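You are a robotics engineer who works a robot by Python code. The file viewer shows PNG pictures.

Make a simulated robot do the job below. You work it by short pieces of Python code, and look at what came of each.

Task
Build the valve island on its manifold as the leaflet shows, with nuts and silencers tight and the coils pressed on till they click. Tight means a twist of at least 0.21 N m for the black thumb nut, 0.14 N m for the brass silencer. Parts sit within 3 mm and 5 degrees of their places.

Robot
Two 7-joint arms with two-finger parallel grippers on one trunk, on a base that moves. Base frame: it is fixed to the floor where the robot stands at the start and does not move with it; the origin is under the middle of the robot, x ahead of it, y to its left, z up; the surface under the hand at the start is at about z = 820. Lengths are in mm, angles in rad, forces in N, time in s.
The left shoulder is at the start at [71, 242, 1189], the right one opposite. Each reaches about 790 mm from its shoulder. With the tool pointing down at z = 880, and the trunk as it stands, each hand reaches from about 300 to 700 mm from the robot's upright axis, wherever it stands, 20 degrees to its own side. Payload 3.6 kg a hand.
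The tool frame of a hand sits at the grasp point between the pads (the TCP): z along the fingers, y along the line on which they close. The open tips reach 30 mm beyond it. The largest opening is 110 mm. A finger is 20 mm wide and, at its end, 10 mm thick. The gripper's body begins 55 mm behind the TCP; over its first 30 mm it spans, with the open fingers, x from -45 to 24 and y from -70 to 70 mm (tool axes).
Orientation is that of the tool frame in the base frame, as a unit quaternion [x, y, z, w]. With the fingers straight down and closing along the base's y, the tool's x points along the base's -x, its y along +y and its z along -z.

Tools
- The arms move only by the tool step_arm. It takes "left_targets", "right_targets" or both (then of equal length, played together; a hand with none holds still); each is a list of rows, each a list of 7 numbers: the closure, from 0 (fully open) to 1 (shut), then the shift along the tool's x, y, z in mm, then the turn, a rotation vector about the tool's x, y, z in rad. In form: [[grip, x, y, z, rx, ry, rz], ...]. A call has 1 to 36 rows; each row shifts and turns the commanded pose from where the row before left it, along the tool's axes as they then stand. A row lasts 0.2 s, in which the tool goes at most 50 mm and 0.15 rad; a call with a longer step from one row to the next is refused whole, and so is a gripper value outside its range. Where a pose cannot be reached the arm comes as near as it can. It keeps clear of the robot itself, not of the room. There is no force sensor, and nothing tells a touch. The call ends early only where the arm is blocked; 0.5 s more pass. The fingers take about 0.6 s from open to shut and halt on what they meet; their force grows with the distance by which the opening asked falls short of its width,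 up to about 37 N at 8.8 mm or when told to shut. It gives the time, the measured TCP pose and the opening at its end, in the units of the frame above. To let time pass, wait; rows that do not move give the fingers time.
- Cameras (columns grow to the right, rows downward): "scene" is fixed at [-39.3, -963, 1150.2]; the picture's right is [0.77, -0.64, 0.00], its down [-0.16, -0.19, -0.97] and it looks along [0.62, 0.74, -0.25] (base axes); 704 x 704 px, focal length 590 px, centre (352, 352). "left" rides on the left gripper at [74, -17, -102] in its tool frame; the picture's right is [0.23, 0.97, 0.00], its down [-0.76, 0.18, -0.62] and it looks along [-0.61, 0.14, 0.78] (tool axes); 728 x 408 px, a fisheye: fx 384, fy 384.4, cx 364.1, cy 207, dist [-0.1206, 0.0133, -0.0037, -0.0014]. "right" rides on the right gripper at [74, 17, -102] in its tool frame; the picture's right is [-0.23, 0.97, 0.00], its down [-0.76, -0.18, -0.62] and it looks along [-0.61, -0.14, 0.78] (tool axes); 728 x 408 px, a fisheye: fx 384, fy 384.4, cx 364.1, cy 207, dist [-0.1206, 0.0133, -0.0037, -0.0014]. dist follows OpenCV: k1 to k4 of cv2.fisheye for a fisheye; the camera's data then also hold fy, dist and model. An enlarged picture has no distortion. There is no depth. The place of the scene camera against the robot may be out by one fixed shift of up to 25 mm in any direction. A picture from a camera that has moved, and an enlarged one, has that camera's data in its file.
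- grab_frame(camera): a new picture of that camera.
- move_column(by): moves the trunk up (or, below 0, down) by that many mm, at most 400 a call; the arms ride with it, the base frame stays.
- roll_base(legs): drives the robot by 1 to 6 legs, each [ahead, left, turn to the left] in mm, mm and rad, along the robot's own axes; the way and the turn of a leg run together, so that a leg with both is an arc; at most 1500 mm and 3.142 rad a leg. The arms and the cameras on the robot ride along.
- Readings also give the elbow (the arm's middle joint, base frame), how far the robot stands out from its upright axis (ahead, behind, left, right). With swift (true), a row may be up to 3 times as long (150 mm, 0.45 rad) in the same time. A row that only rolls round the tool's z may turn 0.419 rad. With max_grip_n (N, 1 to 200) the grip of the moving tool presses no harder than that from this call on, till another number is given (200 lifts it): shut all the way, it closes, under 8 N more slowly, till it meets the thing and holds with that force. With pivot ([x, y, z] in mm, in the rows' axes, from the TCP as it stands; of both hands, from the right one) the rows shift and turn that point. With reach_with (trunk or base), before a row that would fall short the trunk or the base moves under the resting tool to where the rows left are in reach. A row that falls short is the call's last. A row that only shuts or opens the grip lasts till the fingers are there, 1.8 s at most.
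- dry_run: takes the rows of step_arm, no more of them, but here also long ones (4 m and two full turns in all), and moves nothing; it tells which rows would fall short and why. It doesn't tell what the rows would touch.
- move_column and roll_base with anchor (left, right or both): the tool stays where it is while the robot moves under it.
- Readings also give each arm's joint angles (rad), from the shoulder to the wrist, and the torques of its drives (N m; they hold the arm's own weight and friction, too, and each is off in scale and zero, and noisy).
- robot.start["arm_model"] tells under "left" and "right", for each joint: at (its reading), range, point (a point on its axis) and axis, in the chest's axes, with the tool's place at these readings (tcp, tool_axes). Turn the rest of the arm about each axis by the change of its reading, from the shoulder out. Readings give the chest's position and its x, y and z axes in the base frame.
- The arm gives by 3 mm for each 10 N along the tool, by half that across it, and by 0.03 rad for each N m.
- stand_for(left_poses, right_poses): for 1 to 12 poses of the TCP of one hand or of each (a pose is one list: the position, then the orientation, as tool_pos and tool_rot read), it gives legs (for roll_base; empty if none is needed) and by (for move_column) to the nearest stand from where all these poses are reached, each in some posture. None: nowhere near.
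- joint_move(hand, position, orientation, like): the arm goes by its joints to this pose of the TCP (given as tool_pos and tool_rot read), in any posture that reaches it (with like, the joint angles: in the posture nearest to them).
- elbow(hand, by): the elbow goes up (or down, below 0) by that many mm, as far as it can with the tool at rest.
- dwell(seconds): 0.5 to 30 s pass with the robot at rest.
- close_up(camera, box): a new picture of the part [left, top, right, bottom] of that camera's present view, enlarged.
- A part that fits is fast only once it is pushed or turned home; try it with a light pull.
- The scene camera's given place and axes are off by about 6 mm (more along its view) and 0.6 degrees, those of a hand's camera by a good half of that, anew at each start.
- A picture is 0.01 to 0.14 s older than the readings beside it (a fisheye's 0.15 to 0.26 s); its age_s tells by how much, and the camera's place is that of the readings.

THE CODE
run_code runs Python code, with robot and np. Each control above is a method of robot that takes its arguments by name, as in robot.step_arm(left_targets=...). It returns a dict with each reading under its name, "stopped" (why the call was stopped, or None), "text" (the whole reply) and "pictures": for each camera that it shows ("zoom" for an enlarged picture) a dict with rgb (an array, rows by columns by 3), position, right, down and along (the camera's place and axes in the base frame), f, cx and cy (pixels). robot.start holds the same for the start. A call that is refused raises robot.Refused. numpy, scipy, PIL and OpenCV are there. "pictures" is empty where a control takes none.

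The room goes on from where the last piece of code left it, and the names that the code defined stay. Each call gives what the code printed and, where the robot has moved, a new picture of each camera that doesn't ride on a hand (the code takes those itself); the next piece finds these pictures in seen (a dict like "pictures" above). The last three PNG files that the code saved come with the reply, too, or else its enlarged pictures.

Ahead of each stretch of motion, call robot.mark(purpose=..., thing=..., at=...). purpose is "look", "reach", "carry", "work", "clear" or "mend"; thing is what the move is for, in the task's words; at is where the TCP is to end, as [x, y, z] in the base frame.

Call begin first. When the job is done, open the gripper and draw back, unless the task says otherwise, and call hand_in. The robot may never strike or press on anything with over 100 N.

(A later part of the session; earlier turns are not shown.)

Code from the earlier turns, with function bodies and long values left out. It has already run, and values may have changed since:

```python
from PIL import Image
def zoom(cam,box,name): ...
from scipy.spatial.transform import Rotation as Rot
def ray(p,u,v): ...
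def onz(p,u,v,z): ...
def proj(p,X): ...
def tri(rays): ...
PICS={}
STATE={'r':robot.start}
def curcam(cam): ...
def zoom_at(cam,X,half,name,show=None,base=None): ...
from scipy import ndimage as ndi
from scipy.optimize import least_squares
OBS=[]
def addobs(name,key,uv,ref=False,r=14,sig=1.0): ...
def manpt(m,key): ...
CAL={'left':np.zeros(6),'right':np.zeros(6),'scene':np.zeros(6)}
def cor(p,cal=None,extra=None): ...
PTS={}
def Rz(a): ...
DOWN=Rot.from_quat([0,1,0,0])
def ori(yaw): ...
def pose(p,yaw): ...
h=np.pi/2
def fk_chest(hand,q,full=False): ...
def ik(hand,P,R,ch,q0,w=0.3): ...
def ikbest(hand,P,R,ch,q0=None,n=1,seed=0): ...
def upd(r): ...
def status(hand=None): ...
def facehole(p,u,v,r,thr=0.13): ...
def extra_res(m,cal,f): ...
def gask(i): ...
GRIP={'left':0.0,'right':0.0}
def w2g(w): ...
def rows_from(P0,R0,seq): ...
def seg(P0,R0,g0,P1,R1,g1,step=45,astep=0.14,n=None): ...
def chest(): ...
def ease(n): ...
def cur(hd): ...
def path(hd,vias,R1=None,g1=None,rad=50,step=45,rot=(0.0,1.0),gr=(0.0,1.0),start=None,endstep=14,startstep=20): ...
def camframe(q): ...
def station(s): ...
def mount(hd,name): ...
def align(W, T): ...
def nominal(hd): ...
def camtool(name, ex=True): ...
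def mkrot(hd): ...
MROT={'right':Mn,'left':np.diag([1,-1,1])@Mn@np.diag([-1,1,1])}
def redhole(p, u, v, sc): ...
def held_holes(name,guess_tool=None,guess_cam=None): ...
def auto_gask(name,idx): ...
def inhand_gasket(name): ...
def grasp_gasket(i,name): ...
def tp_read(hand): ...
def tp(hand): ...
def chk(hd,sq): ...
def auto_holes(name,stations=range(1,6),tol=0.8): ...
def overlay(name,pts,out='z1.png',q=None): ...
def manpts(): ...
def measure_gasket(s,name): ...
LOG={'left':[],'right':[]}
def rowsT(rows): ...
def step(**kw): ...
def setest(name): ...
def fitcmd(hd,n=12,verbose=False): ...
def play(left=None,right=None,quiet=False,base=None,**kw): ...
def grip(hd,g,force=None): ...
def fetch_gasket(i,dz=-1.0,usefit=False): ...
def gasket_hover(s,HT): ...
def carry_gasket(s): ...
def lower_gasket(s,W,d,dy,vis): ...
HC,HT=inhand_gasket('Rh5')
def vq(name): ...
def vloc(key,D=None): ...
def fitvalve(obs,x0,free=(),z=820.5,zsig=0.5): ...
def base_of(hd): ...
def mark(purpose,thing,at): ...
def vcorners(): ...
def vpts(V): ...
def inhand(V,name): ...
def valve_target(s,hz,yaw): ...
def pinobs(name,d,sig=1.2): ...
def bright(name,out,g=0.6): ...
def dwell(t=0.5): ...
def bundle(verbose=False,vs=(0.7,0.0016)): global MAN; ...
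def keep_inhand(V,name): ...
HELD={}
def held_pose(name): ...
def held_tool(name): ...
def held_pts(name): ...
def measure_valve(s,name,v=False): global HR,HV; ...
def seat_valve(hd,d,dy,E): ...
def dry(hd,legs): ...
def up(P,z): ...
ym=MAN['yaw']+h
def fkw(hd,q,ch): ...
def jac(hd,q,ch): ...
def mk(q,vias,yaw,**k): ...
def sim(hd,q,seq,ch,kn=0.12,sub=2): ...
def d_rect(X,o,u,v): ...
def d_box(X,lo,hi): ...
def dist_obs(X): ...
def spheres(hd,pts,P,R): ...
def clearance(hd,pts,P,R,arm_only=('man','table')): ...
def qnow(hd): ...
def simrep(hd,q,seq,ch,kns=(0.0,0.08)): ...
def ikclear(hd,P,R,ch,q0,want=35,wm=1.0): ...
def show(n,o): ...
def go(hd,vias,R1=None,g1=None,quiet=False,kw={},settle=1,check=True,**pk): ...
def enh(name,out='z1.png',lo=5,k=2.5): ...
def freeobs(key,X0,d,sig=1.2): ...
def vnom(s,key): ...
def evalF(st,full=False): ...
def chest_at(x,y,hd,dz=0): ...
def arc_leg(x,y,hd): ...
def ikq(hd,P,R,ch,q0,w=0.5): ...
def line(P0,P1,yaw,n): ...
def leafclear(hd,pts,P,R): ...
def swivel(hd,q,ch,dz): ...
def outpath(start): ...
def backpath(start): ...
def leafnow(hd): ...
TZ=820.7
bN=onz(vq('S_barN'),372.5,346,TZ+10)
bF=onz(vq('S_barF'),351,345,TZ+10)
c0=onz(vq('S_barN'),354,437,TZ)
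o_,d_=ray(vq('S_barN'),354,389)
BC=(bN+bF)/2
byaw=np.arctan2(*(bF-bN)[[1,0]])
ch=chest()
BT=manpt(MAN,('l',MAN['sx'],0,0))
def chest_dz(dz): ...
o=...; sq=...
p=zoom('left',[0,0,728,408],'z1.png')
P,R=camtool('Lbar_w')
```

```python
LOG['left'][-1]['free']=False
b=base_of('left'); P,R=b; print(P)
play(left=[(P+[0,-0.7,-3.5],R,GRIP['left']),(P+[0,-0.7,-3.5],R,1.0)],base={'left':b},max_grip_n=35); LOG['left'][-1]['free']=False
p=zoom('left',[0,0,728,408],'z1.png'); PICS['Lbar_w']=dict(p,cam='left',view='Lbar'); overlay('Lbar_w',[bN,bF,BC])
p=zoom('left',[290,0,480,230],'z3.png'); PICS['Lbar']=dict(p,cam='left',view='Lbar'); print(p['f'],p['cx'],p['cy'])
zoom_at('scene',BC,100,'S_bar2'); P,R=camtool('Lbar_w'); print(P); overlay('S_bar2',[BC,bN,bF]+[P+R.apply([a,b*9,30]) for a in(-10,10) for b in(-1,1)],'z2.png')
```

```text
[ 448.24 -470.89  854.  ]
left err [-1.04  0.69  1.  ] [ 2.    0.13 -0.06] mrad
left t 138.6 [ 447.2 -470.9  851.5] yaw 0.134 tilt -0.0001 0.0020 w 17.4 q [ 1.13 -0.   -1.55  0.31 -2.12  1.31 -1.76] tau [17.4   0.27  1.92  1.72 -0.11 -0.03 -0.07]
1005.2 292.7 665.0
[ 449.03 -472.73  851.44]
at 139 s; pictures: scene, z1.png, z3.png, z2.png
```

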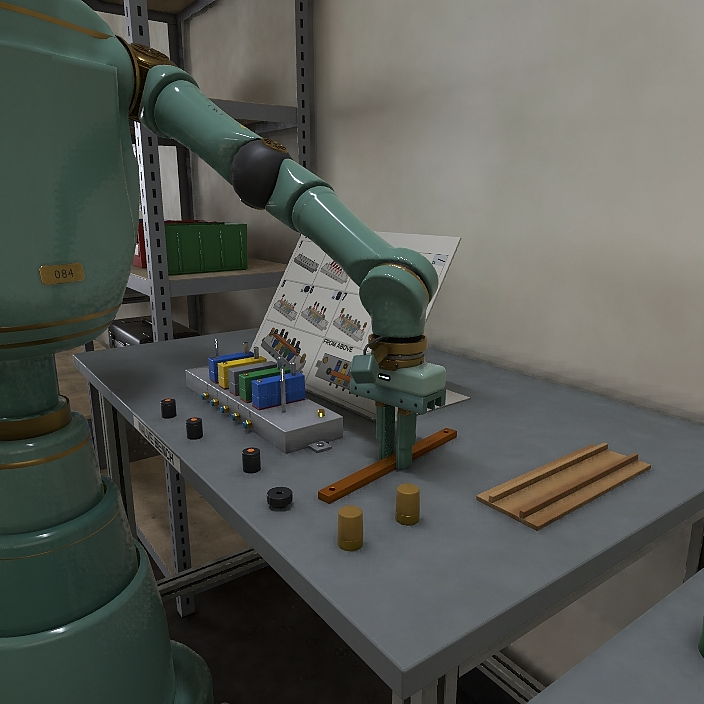

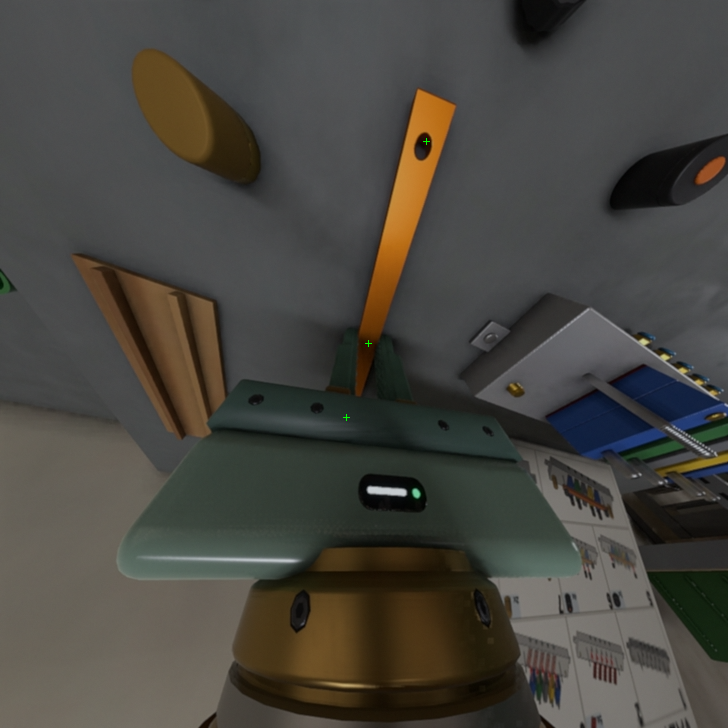

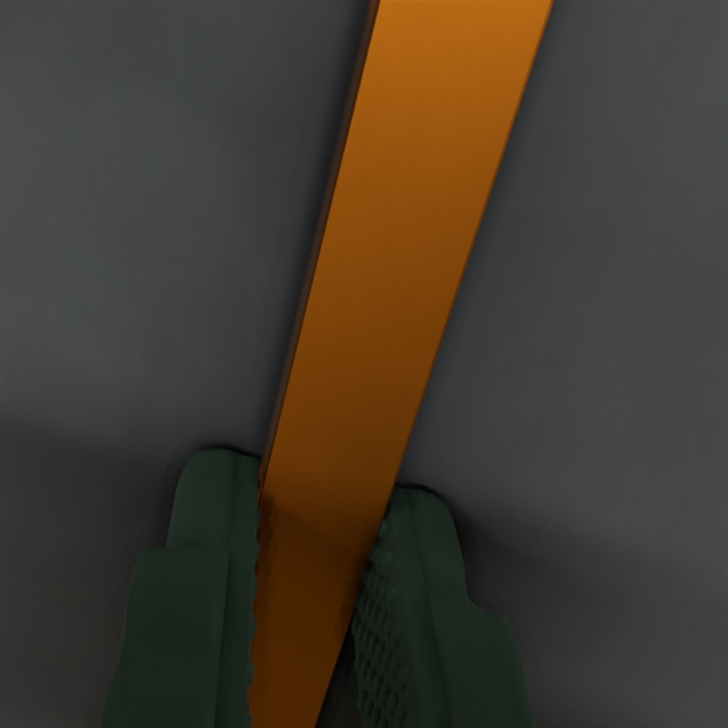

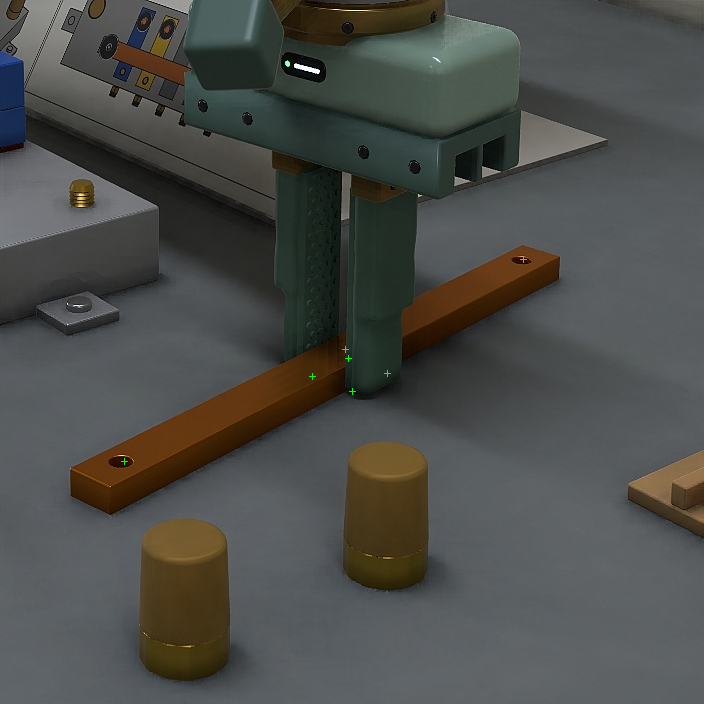

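```python
pinobs('Lbar_w',{('s',-1):(711,452),('sb',-1):(591,378)},1.5); freeobs(('nip',-1,0),[428,-343,862],{'Lbar_w':(517,391)},1.5)
def bar_edges(name,rows,q,z):
    im=np.asarray(PICS[name]['rgb']).astype(float); L=[];Rr=[]
    for v in rows:
        r=im[v,:,0]-im[v,:,2]; r=ndi.gaussian_filter1d(r,0.8); thr=np.percentile(r[r>25],60)*0.65; idx=np.nonzero(r>thr)[0]
        a,b=idx[0],idx[-1]
        L.append(onz(q,a-(r[a]-thr)/(r[a]-r[a-1])+0.5,v+0.5,z)); Rr.append(onz(q,b+(r[b]-thr)/(r[b]-r[b+1])+0.5,v+0.5,z))
    return np.array(L),np.array(Rr)
def bar_hole(name,uv,r=22):
    im=np.asarray(PICS[name]['rgb']).astype(float); u0,v0=int(uv[0]),int(uv[1]); a=im[v0-r:v0+r+1,u0-r:u0+r+1]; g=a[...,0]-a[...,2]
    m=g<0.75*np.percentile(g,80); lab,n=ndi.label(m); k=lab[r,r]; m=ndi.binary_fill_holes(lab==k)
    pts=np.array([onz(vq(name),x+u0-r+0.5,y+v0-r+0.5,TZ+10) for y,x in zip(*np.nonzero(m^ndi.binary_erosion(m)))])
    c=least_squares(lambda x:np.hypot(*(pts[:,:2]-x[:2]).T)-x[2],np.r_[pts[:,:2].mean(0),4]).x; return c
bundle(); setest('Lbar_w'); LOG['left'][-1]['free']=False
q=vq('Lbar'); L,Rr=bar_edges('Lbar',range(5,440,20),q,TZ+10)
pl,pr=np.polyfit(L[:,0],L[:,1],1),np.polyfit(Rr[:,0],Rr[:,1],1); print(np.arctan(pl[0]),np.arctan(pr[0]),np.polyval(pr,420)-np.polyval(pl,420))
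c=bar_hole('Lbar_w',(423,146)); print('hole',c,'centre line there',(np.polyval(pl,c[0])+np.polyval(pr,c[0]))/2)
sN,sF=onz(vq('S_bar2'),121,461.5,TZ+10),onz(vq('S_bar2'),521,260,TZ+10); print('scene',sN,sF,np.arctan2(*(sF-sN)[[1,0]]))
P,R=camtool('Lbar_w'); print('tool',P,(R*DOWN.inv()).as_euler('ZYX'),EX['Lbar'],R.inv().apply(np.array([c[0],c[1],TZ+10])-P),R.inv().apply(sN-P),R.inv().apply(sF-P))
```

```text
0.13200684932632745 0.13331153183592678 17.76208100751461
hole [ 338.03 -486.31    4.13] centre line there -486.30747820989956
scene [ 336.37 -485.42  830.7 ] [ 558.48 -455.23  830.7 ] 0.1350936186404393
tool [ 448.32 -472.59  851.6 ] [0.13 0.   0.  ] [-0.69  0.1   0.16  0.    0.    0.  ] [111.11   1.09  21.05] [112.63   2.2   21.05] [-111.52    2.45   20.76]
at 139 s; pictures: none, as the robot has not moved
```

```python
def tocam(name,X):
    o,A=camframe(vq(name)); return A.T@(np.array(X)-o)
mid=lambda x:np.array([x,(np.polyval(pl,x)+np.polyval(pr,x))/2,TZ+10])
BARC=[tocam('Lbar',[c[0],c[1],TZ+10]),tocam('Lbar',mid(447))]
A1=fitvalve([('Lb3',(-1,-1,1),(653,441)),('Lb3',(1,-1,1),(133,337)),('Lb3',(1,1,1),(126,458)),('Lb3',(-1,1,1),(600,542)),('Lb3',(-1,-1,0),(606,322)),('Lb3',(1,-1,0),(177,230)),('Lb3','stem',(200.5,499)),('Lb3','btn',(580,490))],[477,79,2.18],(),zsig=10)
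CENT=[('left',BARC[1],0.2),('left',BARC[0],0.5),('left',HELD['left'][0],0.3),('left',tocam('Lb3',A1[0]),0.3),('right',HELD['right'][0],0.3),('right',(HC[0]+HC[1])/2,0.2)]
def cam2tool(hd,c,cal=None):
    cal=CAL[hd] if cal is None else cal
    return nominal(hd)+MROT[hd]@(cal[:3]+Rot.from_rotvec(cal[3:]).apply(c))
print([cam2tool(hd,c_) for hd,c_,s in CENT])
_er=extra_res
def extra_res(m,cal,f): return np.r_[_er(m,cal,f),[cam2tool(hd,c_,cal[hd])[1]/s for hd,c_,s in CENT]]
bundle(True); print([cam2tool(hd,c_) for hd,c_,s in CENT])
def bar_tool():
    a,b=cam2tool('left',BARC[0]),cam2tool('left',BARC[1]); u=(b-a)/np.linalg.norm(b-a); return a,a+224*u
hN,hF=bar_tool(); print(hN,hF)
S1,S2=manpt(MAN,('s',1)),manpt(MAN,('s',-1)); Rh=ori(MAN['yaw']+h)
Ph=(S1+S2)/2+[0,0,9.6+4]-Rh.apply((hN+hF)/2); print(Ph)
P,R=base_of('left')
vias=[up(P,905),[430,-400,962],up(Ph,962),Ph]; pk=dict(rad=[25,60,7],rot=(0.12,0.7),endstep=5)
sq=path('left',vias,Rh,1,start=(P,R,1),**pk); o=simrep('left',qnow('left'),sq,chest())
bp=np.array([s[0]+s[1].apply([a,0,31]) for s in sq for a in np.linspace(-124,124,25)]); print('bar to leaflet',dist_obs(bp)['leaf'].min(),'lowest over manifold',bp[(bp[:,1]>-365)&(bp[:,0]<475),2].min())
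```

```text
pose [478.01  76.95] yaw 2.1755 z 822.22 {} res [ 1.79 -3.16  2.2  -1.9  -0.88  1.51 -0.6   1.54 -1.51  0.86 -0.15  0.37 -0.46  1.02 -0.89  0.13  0.26]
[array([ 1.16,  0.95, 20.9 ]), array([111.1 ,   1.09,  21.05]), array([-0.82,  0.89, 41.98]), array([ 0.35,  0.82, 41.4 ]), array([ 1.01, -1.07, 40.15]), array([ 0.41, -1.24, 23.75])]
{'x': (416.21, 0.27), 'y': (-185.39, 0.3), 'z': (852.71, 1.99), 'yaw': (-0.0637, 0.001), 'pitch': (37.98, 0.03), 'hs': (13.0, 0.02), 'ps': (28.0, 0.05), 'ph': (15.52, 0.13), 'so': (112.01, 0.17), 'sh': (63.74, 0.22), 'sx': (-12.03, 0.13), 'nx': (30.0, 50.0), 'ny': (150.0, 50.0), 'nh': (12.0, 50.0)}
left [-3.63 -0.59 -3.48] [-2.49  6.06  5.57] sd [0.35 1.31 1.6 ] [1.93 1.73 1.36]
right [ 1.69 -2.68  0.14] [3.67 0.18 6.14] sd [0.27 1.28 1.56] [1.49 1.25 1.19]
scene [ 5.5   3.   15.44] [-0.34 -3.76 -1.37] sd [1.   2.09 0.86] [1.01 1.13 0.99]
[array([ 1.03,  0.13, 20.89]), array([110.97,   0.14,  20.9 ]), array([-0.93,  0.13, 41.97]), array([ 0.23,  0.06, 41.38]), array([ 0.76, -0.18, 40.25]), array([ 0.16, -0.35, 23.84])]
[110.97   0.14  20.9 ] [-113.03    0.13   20.88]
[ 404.27 -185.66  950.94]
  sim 0.00: clear 53 leaf5 at 31/32 err 0.0 margin 0.11 q end [ 0.95  0.92 -1.53  2.28 -2.76  1.77  0.47] elbow [ 644.19  -30.54 1187.71]
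  sim 0.08: clear 84 leaf5 at 31/32 err 0.0 margin 0.22 q end [ 1.18  0.9  -1.79  2.28 -2.64  1.61  0.63] elbow [ 649.58  -54.68 1221.4 ]
bar to leaflet 18.67953349849025 lowest over manifold 919.9387151407769
at 139 s; pictures: none, as the robot has not moved
```

```python
vias=[up(P,905),[392,-420,962],up(Ph,962),Ph]; pk=dict(rad=[25,60,7],rot=(0.15,0.75),endstep=5)
sq=path('left',vias,Rh,1,start=(P,R,1),**pk); o=simrep('left',qnow('left'),sq,chest())
bp=np.array([s[0]+s[1].apply([a,0,31]) for s in sq for a in np.linspace(-124,124,25)]); dl=dist_obs(bp)['leaf'].min(); print('bar to leaflet',dl,'lowest over manifold',bp[(bp[:,1]>-365)&(bp[:,0]<475),2].min())
assert dl>35
mark('carry','clamp bar',Ph-[0,0,28])
go('left',vias,Rh,**pk)
p=zoom('left',[0,0,728,408],'z1.png'); PICS['Lbar2_w']=dict(p,cam='left',view='Lbar2')
p=zoom('left',[200,0,560,300],'z3.png'); PICS['Lbar2']=dict(p,cam='left',view='Lbar2')
P,R=camtool('Lbar2'); print(P); overlay('Lbar2_w',[P+R.apply(hN),S2,PTS[('f','nip',-1,0)]])
zoom_at('scene',station(3)+[-12,0,55],62,'S_bar3'); overlay('S_bar3',[P+R.apply(hN),P+R.apply(hF),S1,S2],'z2.png')
```

```text
sim 0.00: clear 53 leaf5 at 31/32 err 0.0 margin 0.10 q end [ 0.94  0.92 -1.52  2.28 -2.76  1.77  0.46] elbow [ 643.98  -29.98 1186.9 ]
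  sim 0.08: clear 84 leaf5 at 31/32 err 0.0 margin 0.22 q end [ 1.18  0.9  -1.79  2.28 -2.64  1.6   0.63] elbow [ 649.61  -55.04 1221.89]
bar to leaflet 40.1145525448217 lowest over manifold 919.9387151407769
left err [-1.57  0.46 -0.74] [-2.92 -2.74 -1.35] mrad
left t 142.1 [ 402.7 -185.2  950.2] yaw 1.506 tilt 0.0027 -0.0029 w 17.4 q [ 0.91  0.92 -1.49  2.29 -2.78  1.8   0.44] tau [ 9.06  4.35  5.5   5.07  0.01 -0.09 -0.02]
elbow [643.8, -26.3, 1180.0] rows 17
[ 403.93 -186.78  949.3 ]
at 142 s; pictures: scene, z3.png, z1.png, z2.png
```

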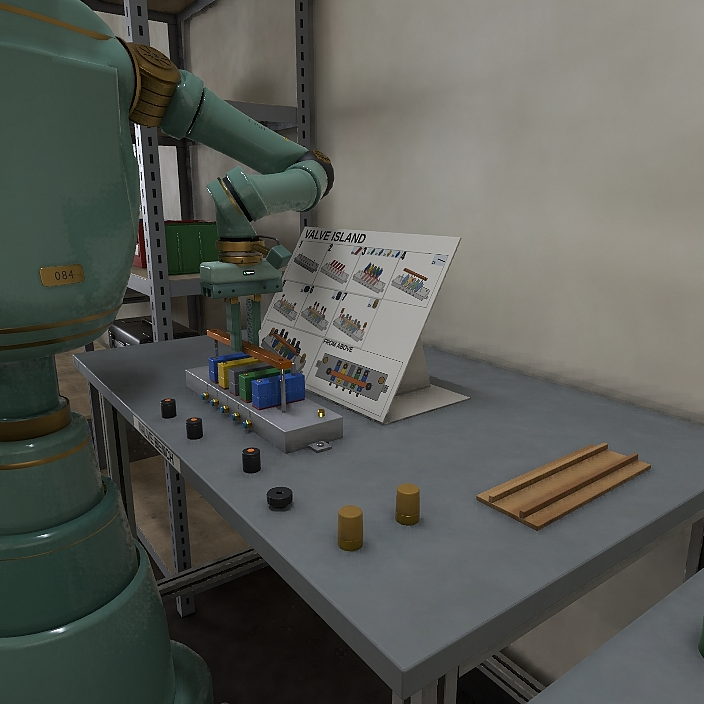

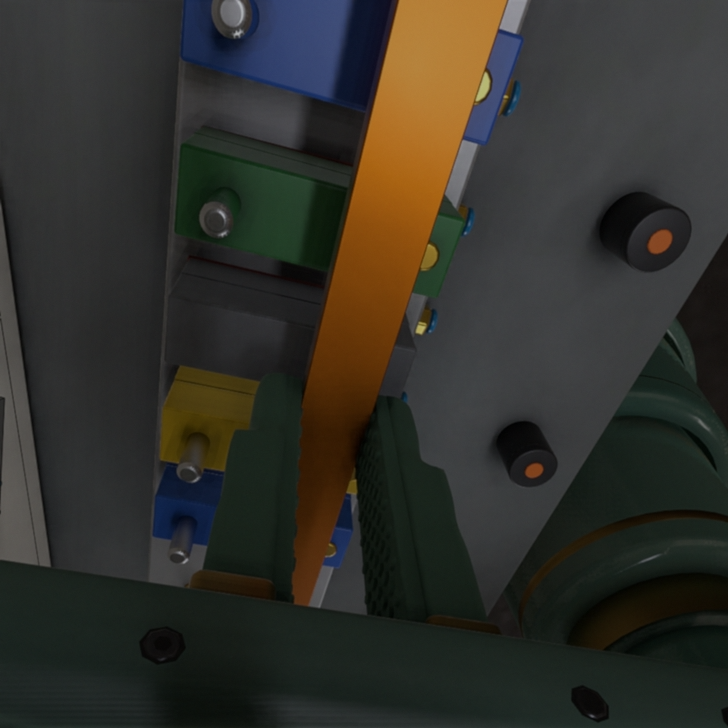

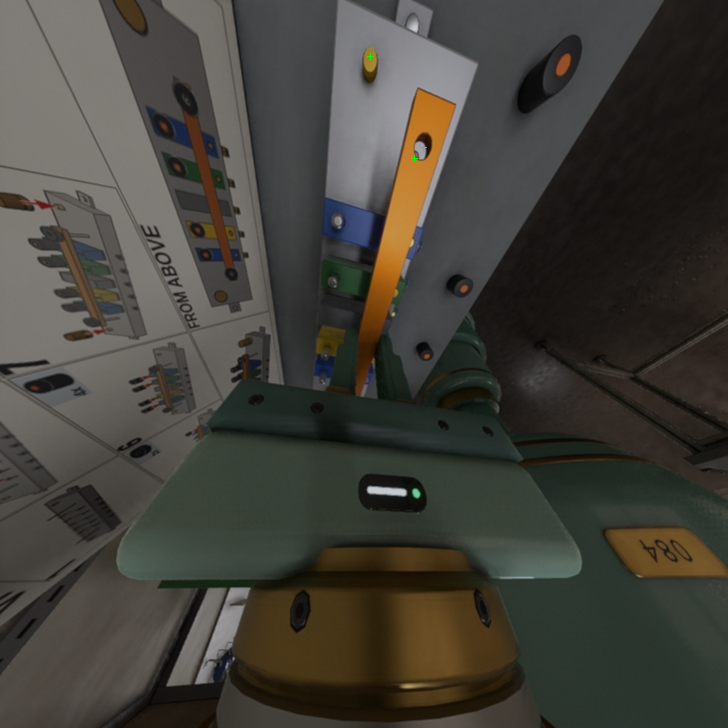

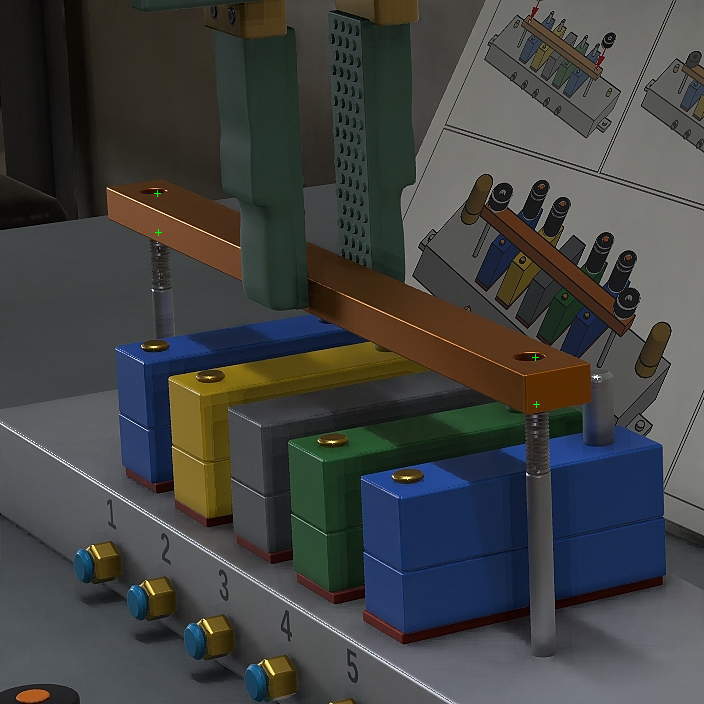

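```python
freeobs(('stem',4,0),None or vnom(4,'stem'),{'Lbar2':(215,219.5)}); freeobs(('stem',2,0),vnom(2,'stem'),{'Lbar2':(189,473.5)}); freeobs(('stem',1,0),vnom(1,'stem'),{'Lbar2':(178.5,554.5)})
freeobs(('stem',5,0),vnom(5,'stem'),{'Lbar2':(231,13),'S_bar3':(598,373)})
freeobs(('nip',-1,0),[428,-343,862],{'Lbar2_w':(370,60)},1.5)
bundle(); setest('Lbar2'); hN,hF=bar_tool(); P,R=camtool('Lbar2'); S1,S2=manpt(MAN,('s',1)),manpt(MAN,('s',-1))
WN,WF=P+R.apply(hN),P+R.apply(hF); print('near',S2-WN,'far',S1-WF,'EX',EX['Lbar2'],'E',P-base_of('left')[0])
qs=vq('S_bar3')
for uv,S,W_ in [((529,356),S2,WN),((153,191),S1,WF)]:
    o_,d_=ray(qs,*uv); t=((S-o_)[:2]@d_[:2])/(d_[:2]@d_[:2]); X=o_+t*d_; print('scene: hole-stud',X-S,'hand-cam hole - stud across view',(W_-S)@np.array([d_[1],-d_[0],0])/np.hypot(*d_[:2]),(X-S)@np.array([d_[1],-d_[0],0])/np.hypot(*d_[:2]))
overlay('S_bar3',[WN,WF,S1,S2,manpt(MAN,('sb',-1))],'z2.png')
```

```text
near [  0.58   0.28 -15.94] far [  0.17   0.3  -15.62] EX [-0.06  0.58  3.45  0.   -0.    0.  ] E [-0.33 -0.38  1.48]
scene: hole-stud [-1.16  0.74 12.25] hand-cam hole - stud across view -0.3398105356141864 -1.374360604848382
scene: hole-stud [-0.8   0.39 12.4 ] hand-cam hole - stud across view -0.020745333051990972 -0.8873299514605822
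at 142 s; pictures: z2.png
```

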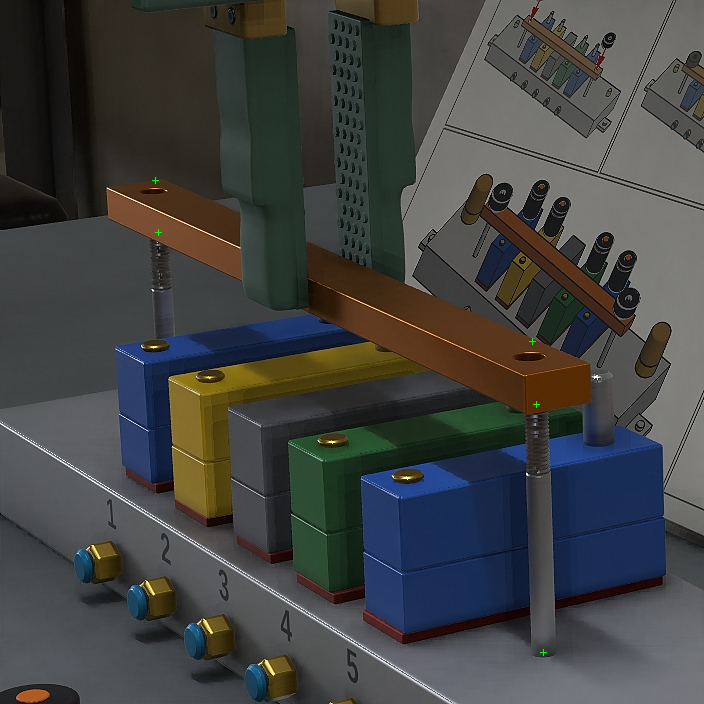

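```python
dwell(); OBS[:]=[o for o in OBS if not o[0].startswith('Lbar2')]
p=zoom('left',[0,0,728,408],'z1.png'); PICS['Lbar3_w']=dict(p,cam='left',view='Lbar3')
p=zoom('left',[200,0,560,300],'z3.png'); PICS['Lbar3']=dict(p,cam='left',view='Lbar3')
KP=lambda: [PTS[k] for k in PTS if k[1] in('nip','stem','btn')]
overlay('Lbar3',KP(),'z3.png')
im=Image.fromarray(PICS['Lbar3_w']['rgb'][20:260,300:500]).resize((800,960),Image.LANCZOS); im.save('z1.png')
```

```text
at 143 s; pictures: scene, z3.png, z1.png
```

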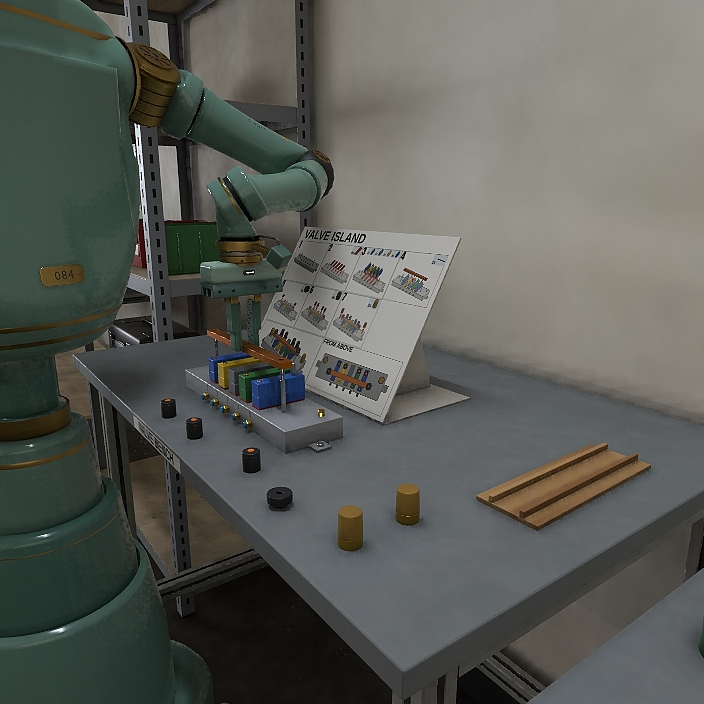

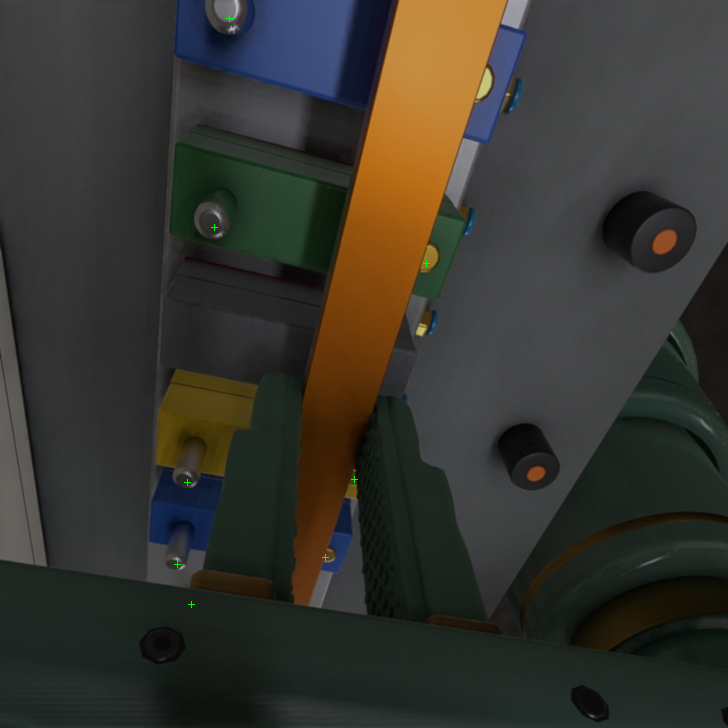

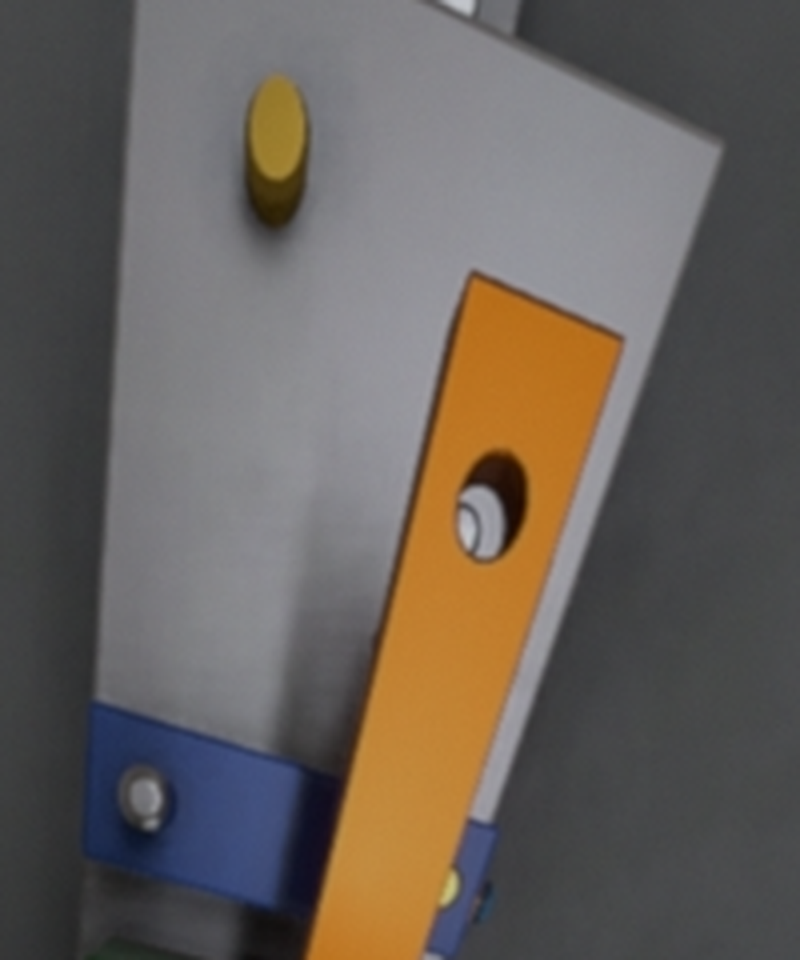

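```python
freeobs(('stem',4,0),vnom(4,'stem'),{'Lbar3':(210.5,220)}); freeobs(('stem',2,0),vnom(2,'stem'),{'Lbar3':(185.5,478.5)}); freeobs(('stem',1,0),vnom(1,'stem'),{'Lbar3':(174.5,560.5)})
freeobs(('stem',5,0),vnom(5,'stem'),{'Lbar3':(226.5,8.5)})
freeobs(('nip',-1,0),[428,-343,862],{'Lbar3_w':(300+278/4,20+128/4)},1.0)
addobs('Lbar3_w',('s',-1),(300+460/4,20+530/4),sig=1.0)
bundle(); setest('Lbar3'); hN,hF=bar_tool(); P,R=camtool('Lbar3'); S1,S2=manpt(MAN,('s',1)),manpt(MAN,('s',-1))
WN,WF=P+R.apply(hN),P+R.apply(hF); E=P-base_of('left')[0]; print('near',S2-WN,'far',S1-WF,'EX',EX['Lbar3'],'E',E)
d,dy=align([WF,WN],[S1,S2]); print(d,dy)
assert np.hypot(*d[:2])<2.2 and abs(dy)<0.012
b=base_of('left'); Pb,Rb=b; dd=d+E*0.4; Rn=Rz(dy*0.7)*Rb
play(left=[(Pb+[dd[0],dd[1],z],Rn,1.0) for z in (-1,-4,-8,-12,-12)],base={'left':b})
zoom_at('scene',station(3)+[-12,0,55],62,'S_tmp','z2.png');
```

```text
near [  1.05  -0.59 -12.55] far [  0.57  -0.48 -12.13] EX [-0.59  1.38  0.26  0.    0.    0.  ] E [-0.62  0.13 -0.93]
[  0.81  -0.54 -12.34] 0.0021647615438835643
left err [ 0.99  1.26 -1.24] [-2.68  0.64 -1.24] mrad
left t 143.7 [ 405.7 -184.8  937.4] yaw 1.507 tilt 0.0028 -0.0001 w 17.4 q [ 0.89  0.92 -1.49  2.26 -2.79  1.77  0.44] tau [ 8.41  4.57  5.74  5.    0.   -0.05 -0.16]
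at 144 s; pictures: scene, z2.png
```

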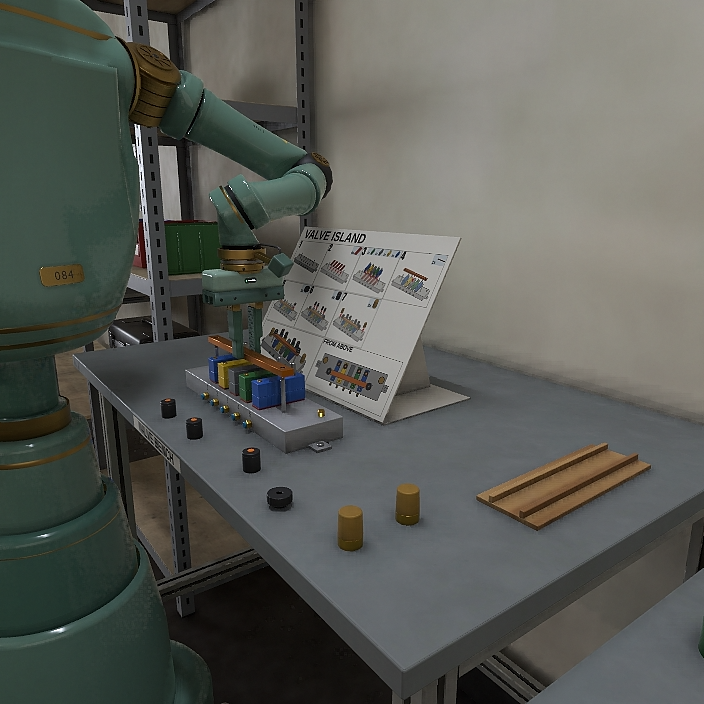

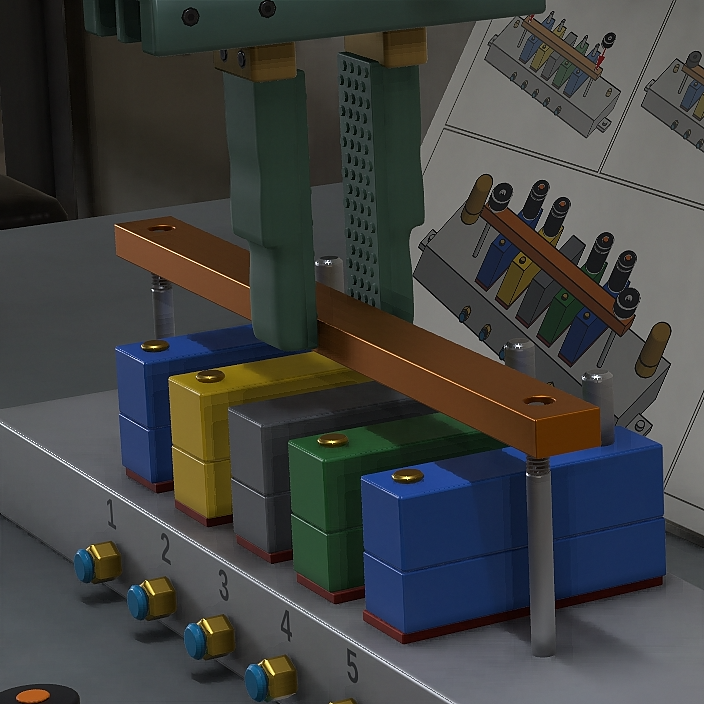

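```python
b=base_of('left'); Pb,Rb=b; print(Pb)
zt=MAN['z']+3+36+9.7+hN[2]+0.2; print(zt)
play(left=[(np.array([Pb[0]-0.2,Pb[1],z]),Rb,1.0) for z in (Pb[2]-7,Pb[2]-13,zt,zt)],base={'left':b}); LOG['left'][-1]['free']=False
zoom_at('scene',station(3)+[-12,0,55],62,'S_tmp','z2.png')
zoom_at('scene',[282,-464,830],58,'S_nut','z1.png');
```

```text
[ 404.77 -185.95  938.53]
922.4555576522828
left err [ 0.13 -0.05  1.14] [ 0.31  0.72 -1.06] mrad
left t 144.6 [ 404.7 -186.   923.6] yaw 1.507 tilt 0.0000 0.0000 w 17.4 q [ 0.86  0.9  -1.5   2.22 -2.81  1.73  0.45] tau [ 8.67  4.56  5.13  5.23 -0.05 -0.06 -0.08]
at 145 s; pictures: scene, z2.png, z1.png
```

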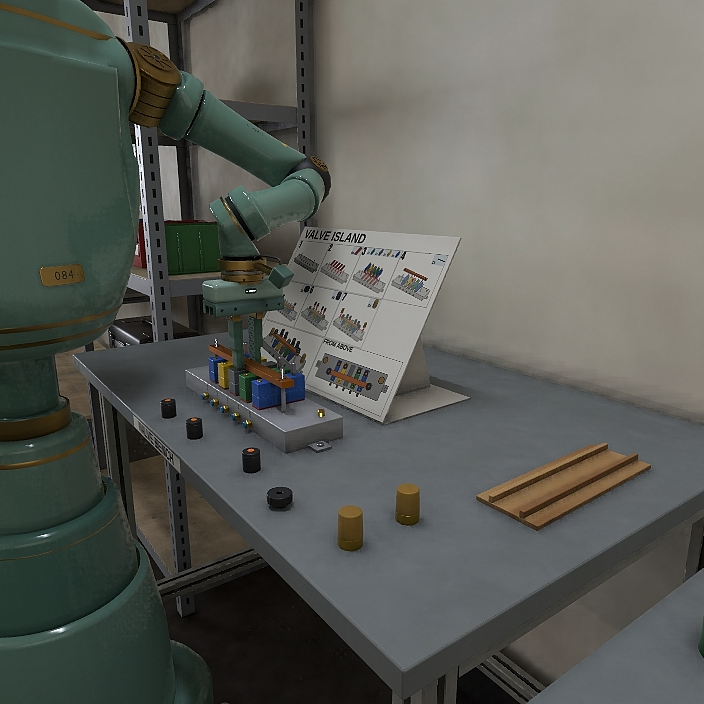

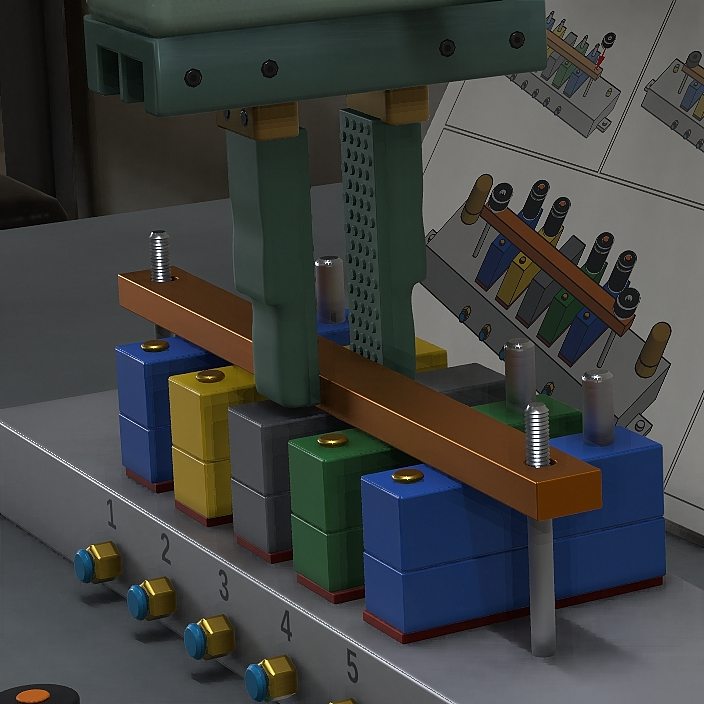

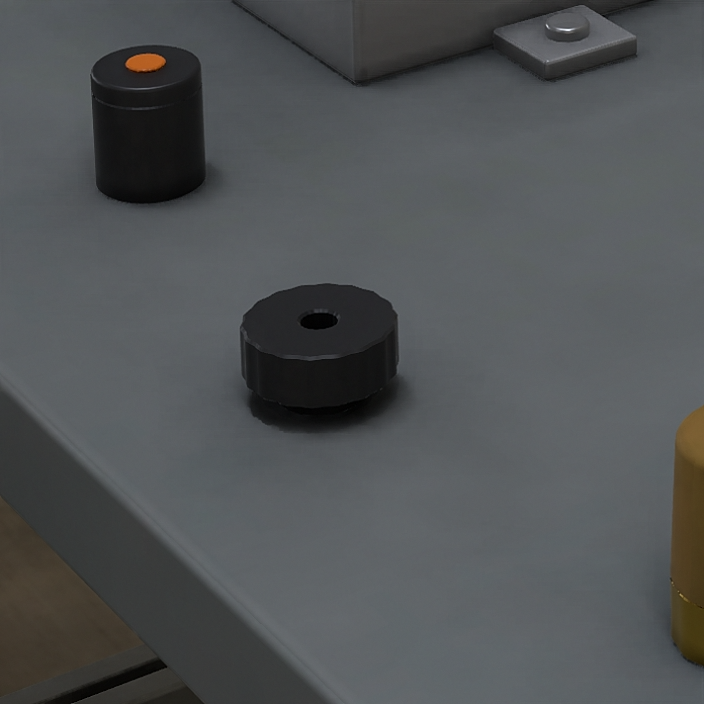

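```python
qs=vq('S_nut')
def vert(q,uv,XY):
    o_,d_=ray(q,*uv); return o_+d_*((np.array(XY[:2])-o_[:2])@d_[:2])/(d_[:2]@d_[:2])
X,e=tri([ray(qs,318.5,320),ray(vq('LF_wide'),316,233.5)]); print('nut1 top',X,e)
o_,d_=ray(qs,318.5,320); u=np.r_[d_[:2]/np.hypot(*d_[:2]),0]
for zt in (835,836,837):
    C=onz(qs,318.5,320,zt); rad=np.linalg.norm(onz(qs,240,322,zt)-onz(qs,399,319,zt))/2
    print(zt,C,rad,'knurl bottom',vert(qs,(320,408),C-u*rad)[2],'hole',np.linalg.norm(onz(qs,300,320,zt)-onz(qs,338,320,zt)))
print('coil3',onz(qs,145.5,62,848.7),np.linalg.norm(onz(qs,91,68,848.7)-onz(qs,201,66,848.7)),'front bottom',onz(qs,150,203,TZ))
print('coil tri',tri([ray(qs,145.5,62),ray(vq('Lbar2_w'),563,64)]))
print('nut2 tri',tri([ray(vq('Lh'),305,346),ray(vq('Ry_behind'),582,685)]))
N2=np.array([864,-73.5,0]); P,R=base_of('left'); ch=chest()
def far_out(start,T,zg,yaw): return path('left',[up(start[0],1000),[570,-215,1160],up(T,1160),up(T,zg)],ori(yaw),w2g(48),start=start,rad=[30,120,60],rot=(0.1,0.6))
def far_back(start,T,Ph,dyaw): return path('left',[up(T,1165),[570,-240,1160],up(Ph,1000),Ph],dyaw,1,start=start,rad=[60,120,30],rot=(0.33,0.93))
S2=manpt(MAN,('s',-1))
for dz in (0,40):
    q=swivel('left',qnow('left'),ch,dz) if dz else qnow('left')
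    sq=far_out((P,R,0),N2,855,-0.06); o=simrep('left',q,sq,ch,kns=(0.03,)); print(len(sq),np.array([leafclear('left',p,P_,R_) for _,p,_,P_,R_ in o]).min(0))
    sq=far_back(sq[-1],N2,up(S2,947),2.6); o=simrep('left',o[-1][0],sq,ch,kns=(0.03,)); print(len(sq),np.array([leafclear('left',p,P_,R_) for _,p,_,P_,R_ in o]).min(0))
```

```text
nut1 top [ 281.13 -460.09  834.31] [np.float64(1.9977153789732602), np.float64(1.9977153789732378)]
835 [ 282.5  -461.62  835.  ] 14.078793157686185 knurl bottom 825.515547786033 hole 6.757300565646722
836 [ 281.5  -463.22  836.  ] 14.033125636720984 knurl bottom 826.5463125977235 hole 6.735381842799277
837 [ 280.5  -464.83  837.  ] 13.987458115755729 knurl bottom 827.577077409414 hole 6.713463119951715
coil3 [ 300.2  -372.27  848.7 ] 21.626193255855743 front bottom [ 297.28 -376.65  820.7 ]
coil tri (array([ 303.54, -367.29,  845.96]), [np.float64(0.5005121855199073), np.float64(0.5005121855198352)])
nut2 tri (array([864.41, -71.63, 838.81]), [np.float64(0.673983822182707), np.float64(0.6739838221827729)])
  sim 0.03: clear 5 wall13 at 45/46 err 0.0 margin 0.07 q end [ 0.94  1.21 -1.75  0.78 -1.34  0.97 -2.79] elbow [ 673.44   44.66 1227.96]
23 [44.46 69.63  4.76]
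  sim 0.03: clear 5 wall13 at 11/58 err 0.0 margin 0.15 q end [ 1.03  0.67 -1.43  1.89 -2.65  1.79  1.31] elbow [ 604.61  -98.4  1175.69]
29 [58.57 72.31  4.76]
  sim 0.03: clear 5 wall13 at 45/46 err 0.0 margin 0.12 q end [ 1.09  1.19 -2.04  0.78 -1.14  0.91 -2.82] elbow [ 675.21   33.94 1236.23]
23 [52.88 69.63  4.76]
  sim 0.03: clear 5 wall13 at 11/58 err 0.0 margin 0.14 q end [ 1.19  0.68 -1.64  1.89 -2.49  1.63  1.44] elbow [ 610.98 -115.15 1208.88]
29 [62.98 72.31  4.76]
at 145 s; pictures: none, as the robot has not moved
```

```python
P,R=base_of('left')
mark('clear','clamp bar',up(P,990)); grip('left',w2g(40))
P,R=base_of('left'); N2=np.array([863.5,-73,0])
mark('reach','thumb nut behind the leaflet',up(N2,855))
go('left',[up(P,1000),[570,-215,1160],up(N2-[6,0,0],1160),up(N2-[3,0,0],910)],ori(0.08),w2g(50),rad=[30,120,60],rot=(0.1,0.65),endstep=6,settle=2); print(leafnow('left'))
p=zoom_at('left',up(N2,835),70,'Ln2'); setest('Ln2'); enh('Ln2',lo=0,k=3)
p=zoom('left',[0,0,728,408],'z2.png'); PICS['Ln2_wide']=dict(p,cam='left',view='Ln2')
zoom_at('scene',[830,-50,1100],70,'S_tmp','z3.png');
```

```text
left t 145.2 [ 405.2 -186.1  921.7] yaw 1.507 tilt 0.0028 -0.0001 w 40.2 q [ 0.86  0.9  -1.5   2.22 -2.81  1.73  0.45] tau [ 9.12  4.18  5.15  4.77  0.06  0.01 -0.03]
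left err [-0.1  1.7  0.3] [-2.   -0.08  0.04] mrad
left t 150.1 [860.4 -71.3 910.3] yaw 0.080 tilt 0.0001 -0.0020 w 49.4 q [ 1.    1.38 -1.66  1.04 -1.57  1.07 -2.52] tau [ 7.03 10.09  5.29 -0.44  0.04 -0.04  0.02]
elbow [682.2, 79.6, 1269.7] rows 23
[86. 75.  9.]
at 150 s; pictures: scene, z1.png, z2.png, z3.png
```

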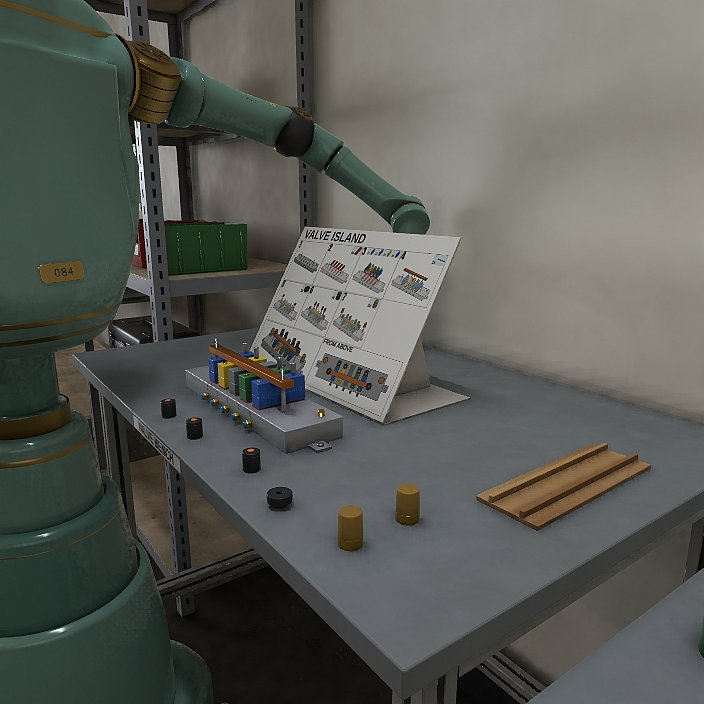

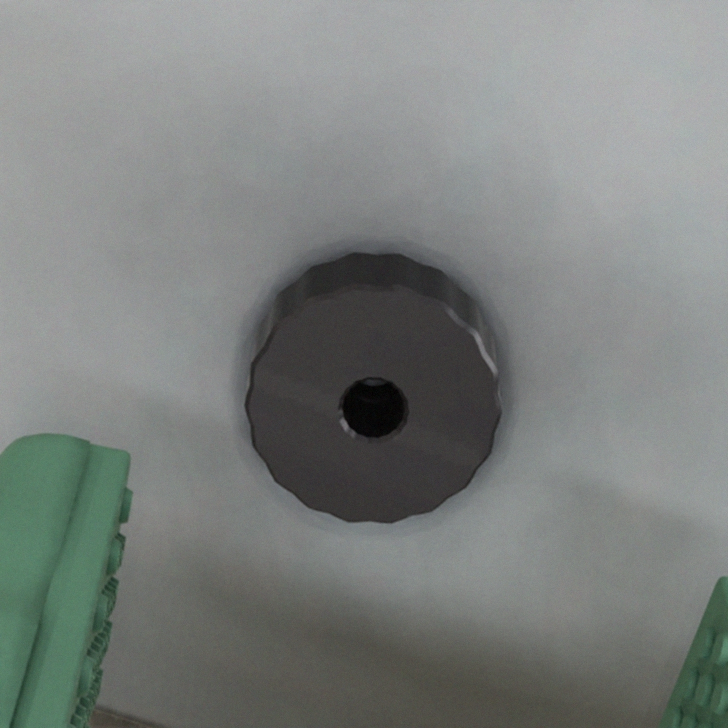

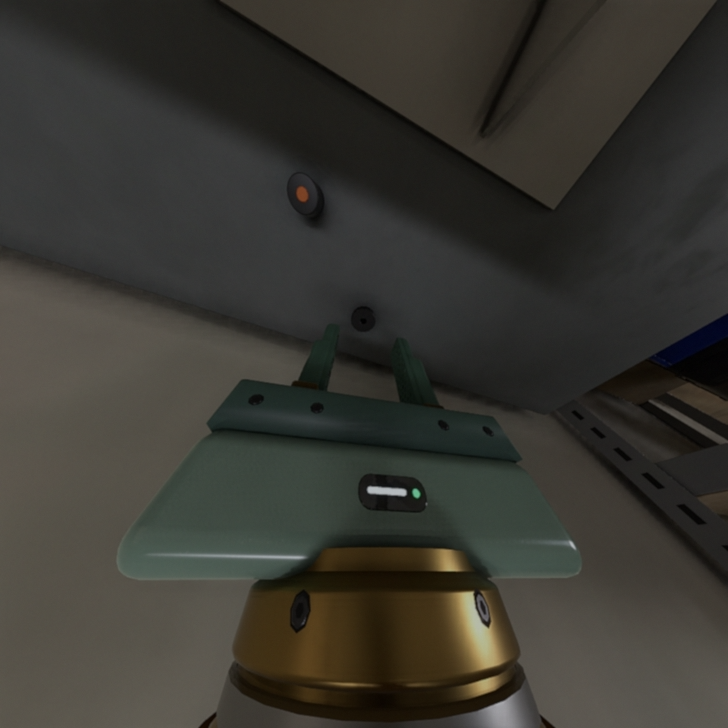

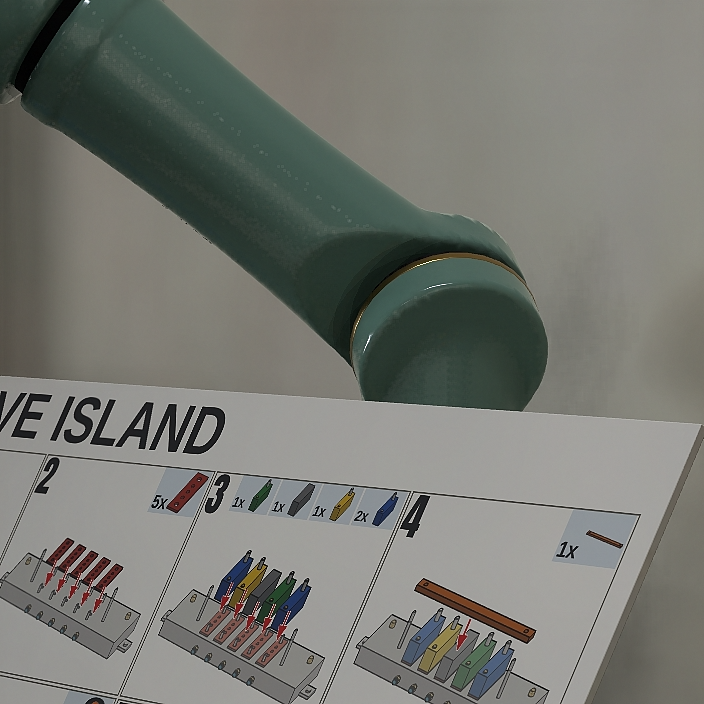

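```python
q=vq('Ln2')
for zt in (833,835,837):
    C=onz(q,373,408.5,zt); rr=[np.linalg.norm(onz(q,*uv,zt)-C) for uv in [(246,406),(502,412),(388,523),(349,522),(433,513),(268,473),(491,451)]]; print(zt,C,np.array(rr))
print(tri([ray(vq('Lh'),305,346),ray(q,373,408.5),ray(vq('Ry_behind'),582,685)]))
print('coil4',tri([ray(vq('Ln2_wide'),302,194),ray(vq('Lh2_wide'),245,228),ray(vq('Ry_behind'),555,622)]))
print(fitcmd('left',verbose=True)[0])
```

```text
833 [865.35 -73.88 833.  ] [14.02 14.3  14.2  14.23 14.57 14.2  14.22]
835 [864.49 -74.16 835.  ] [13.87 14.14 14.05 14.08 14.41 14.05 14.06]
837 [863.63 -74.45 837.  ] [13.71 13.98 13.89 13.92 14.25 13.89 13.9 ]
(array([863.61, -73.03, 839.09]), [np.float64(1.6941245356321315), np.float64(1.845156119008988), np.float64(0.8492813331785238)])
coil4 (array([ 781.2 , -144.44,  850.22]), [np.float64(0.7715236732499122), np.float64(0.7218094907020643), np.float64(0.23723864740126419)])
[[  -1.13    0.59    2.06   -0.93   -0.26    1.17  327.1  -349.7  1161.7 ]
 [   1.84   -0.16    1.94    2.05    2.07    3.31  815.36  -13.32 1160.08]
 [  -1.85   -0.5    -1.5     2.59    2.41    4.96  799.05  -16.38  931.56]
 [  -0.87    0.55    0.89   -3.12   -0.84   -1.02  797.2   -17.    864.6 ]
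 [   0.33   -0.32   -0.02   -1.5    -0.15    1.22  798.4   -17.87  863.69]
 [   0.31   -0.52   -0.25    2.17   -1.01   -0.93  412.34 -263.07  914.75]
 [   1.22    0.64   -0.48    3.54    0.52   -1.34  413.3  -261.7   896.  ]
 [  -0.68    0.02   -0.81   -1.35   -1.32   -1.79  403.53 -185.45  949.7 ]
 [   0.92    1.16   -1.12   -2.41    0.94   -1.21  405.7  -184.8   937.4 ]
 [   0.62   -0.14   -0.74   -2.41    0.94   -1.21  405.2  -186.1   921.7 ]
 [  -0.28    0.23    0.37    0.31    0.98    1.46  860.17  -72.68  910.44]]
[860.45 -72.92 910.07]
at 150 s; pictures: none, as the robot has not moved
```

```python
N2=np.array([864.4,-74.3,835.7])
go('left',[up(N2,885),up(N2,854.5)],ori(0.08),w2g(42),rad=15,settle=1); print(leafnow('left'))
p=zoom_at('left',N2,70,'Ln3'); P,R=camtool('Ln3'); print(P); overlay('Ln3',[N2,P+R.apply([0,0,P[2]-835.7])]); 
im=np.asarray(Image.open('z1.png')).astype(float); Image.fromarray(np.clip(im*2.5,0,255).astype(np.uint8)).save('z1.png')
```

```text
left err [-0.6  1.  -1.5] [-2.16  3.92  2.04] mrad
left t 151.0 [863.8 -73.3 853. ] yaw 0.082 tilt 0.0041 -0.0018 w 42.4 q [ 0.86  1.19 -1.63  0.75 -1.4   1.01 -2.66] tau [ 8.34 11.69  3.29 -0.94 -0.02 -0.08  0.01]
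elbow [670.2, 43.4, 1222.3] rows 4
[46. 72.  4.]
[865.43 -75.37 853.18]
at 151 s; pictures: scene, z1.png
```

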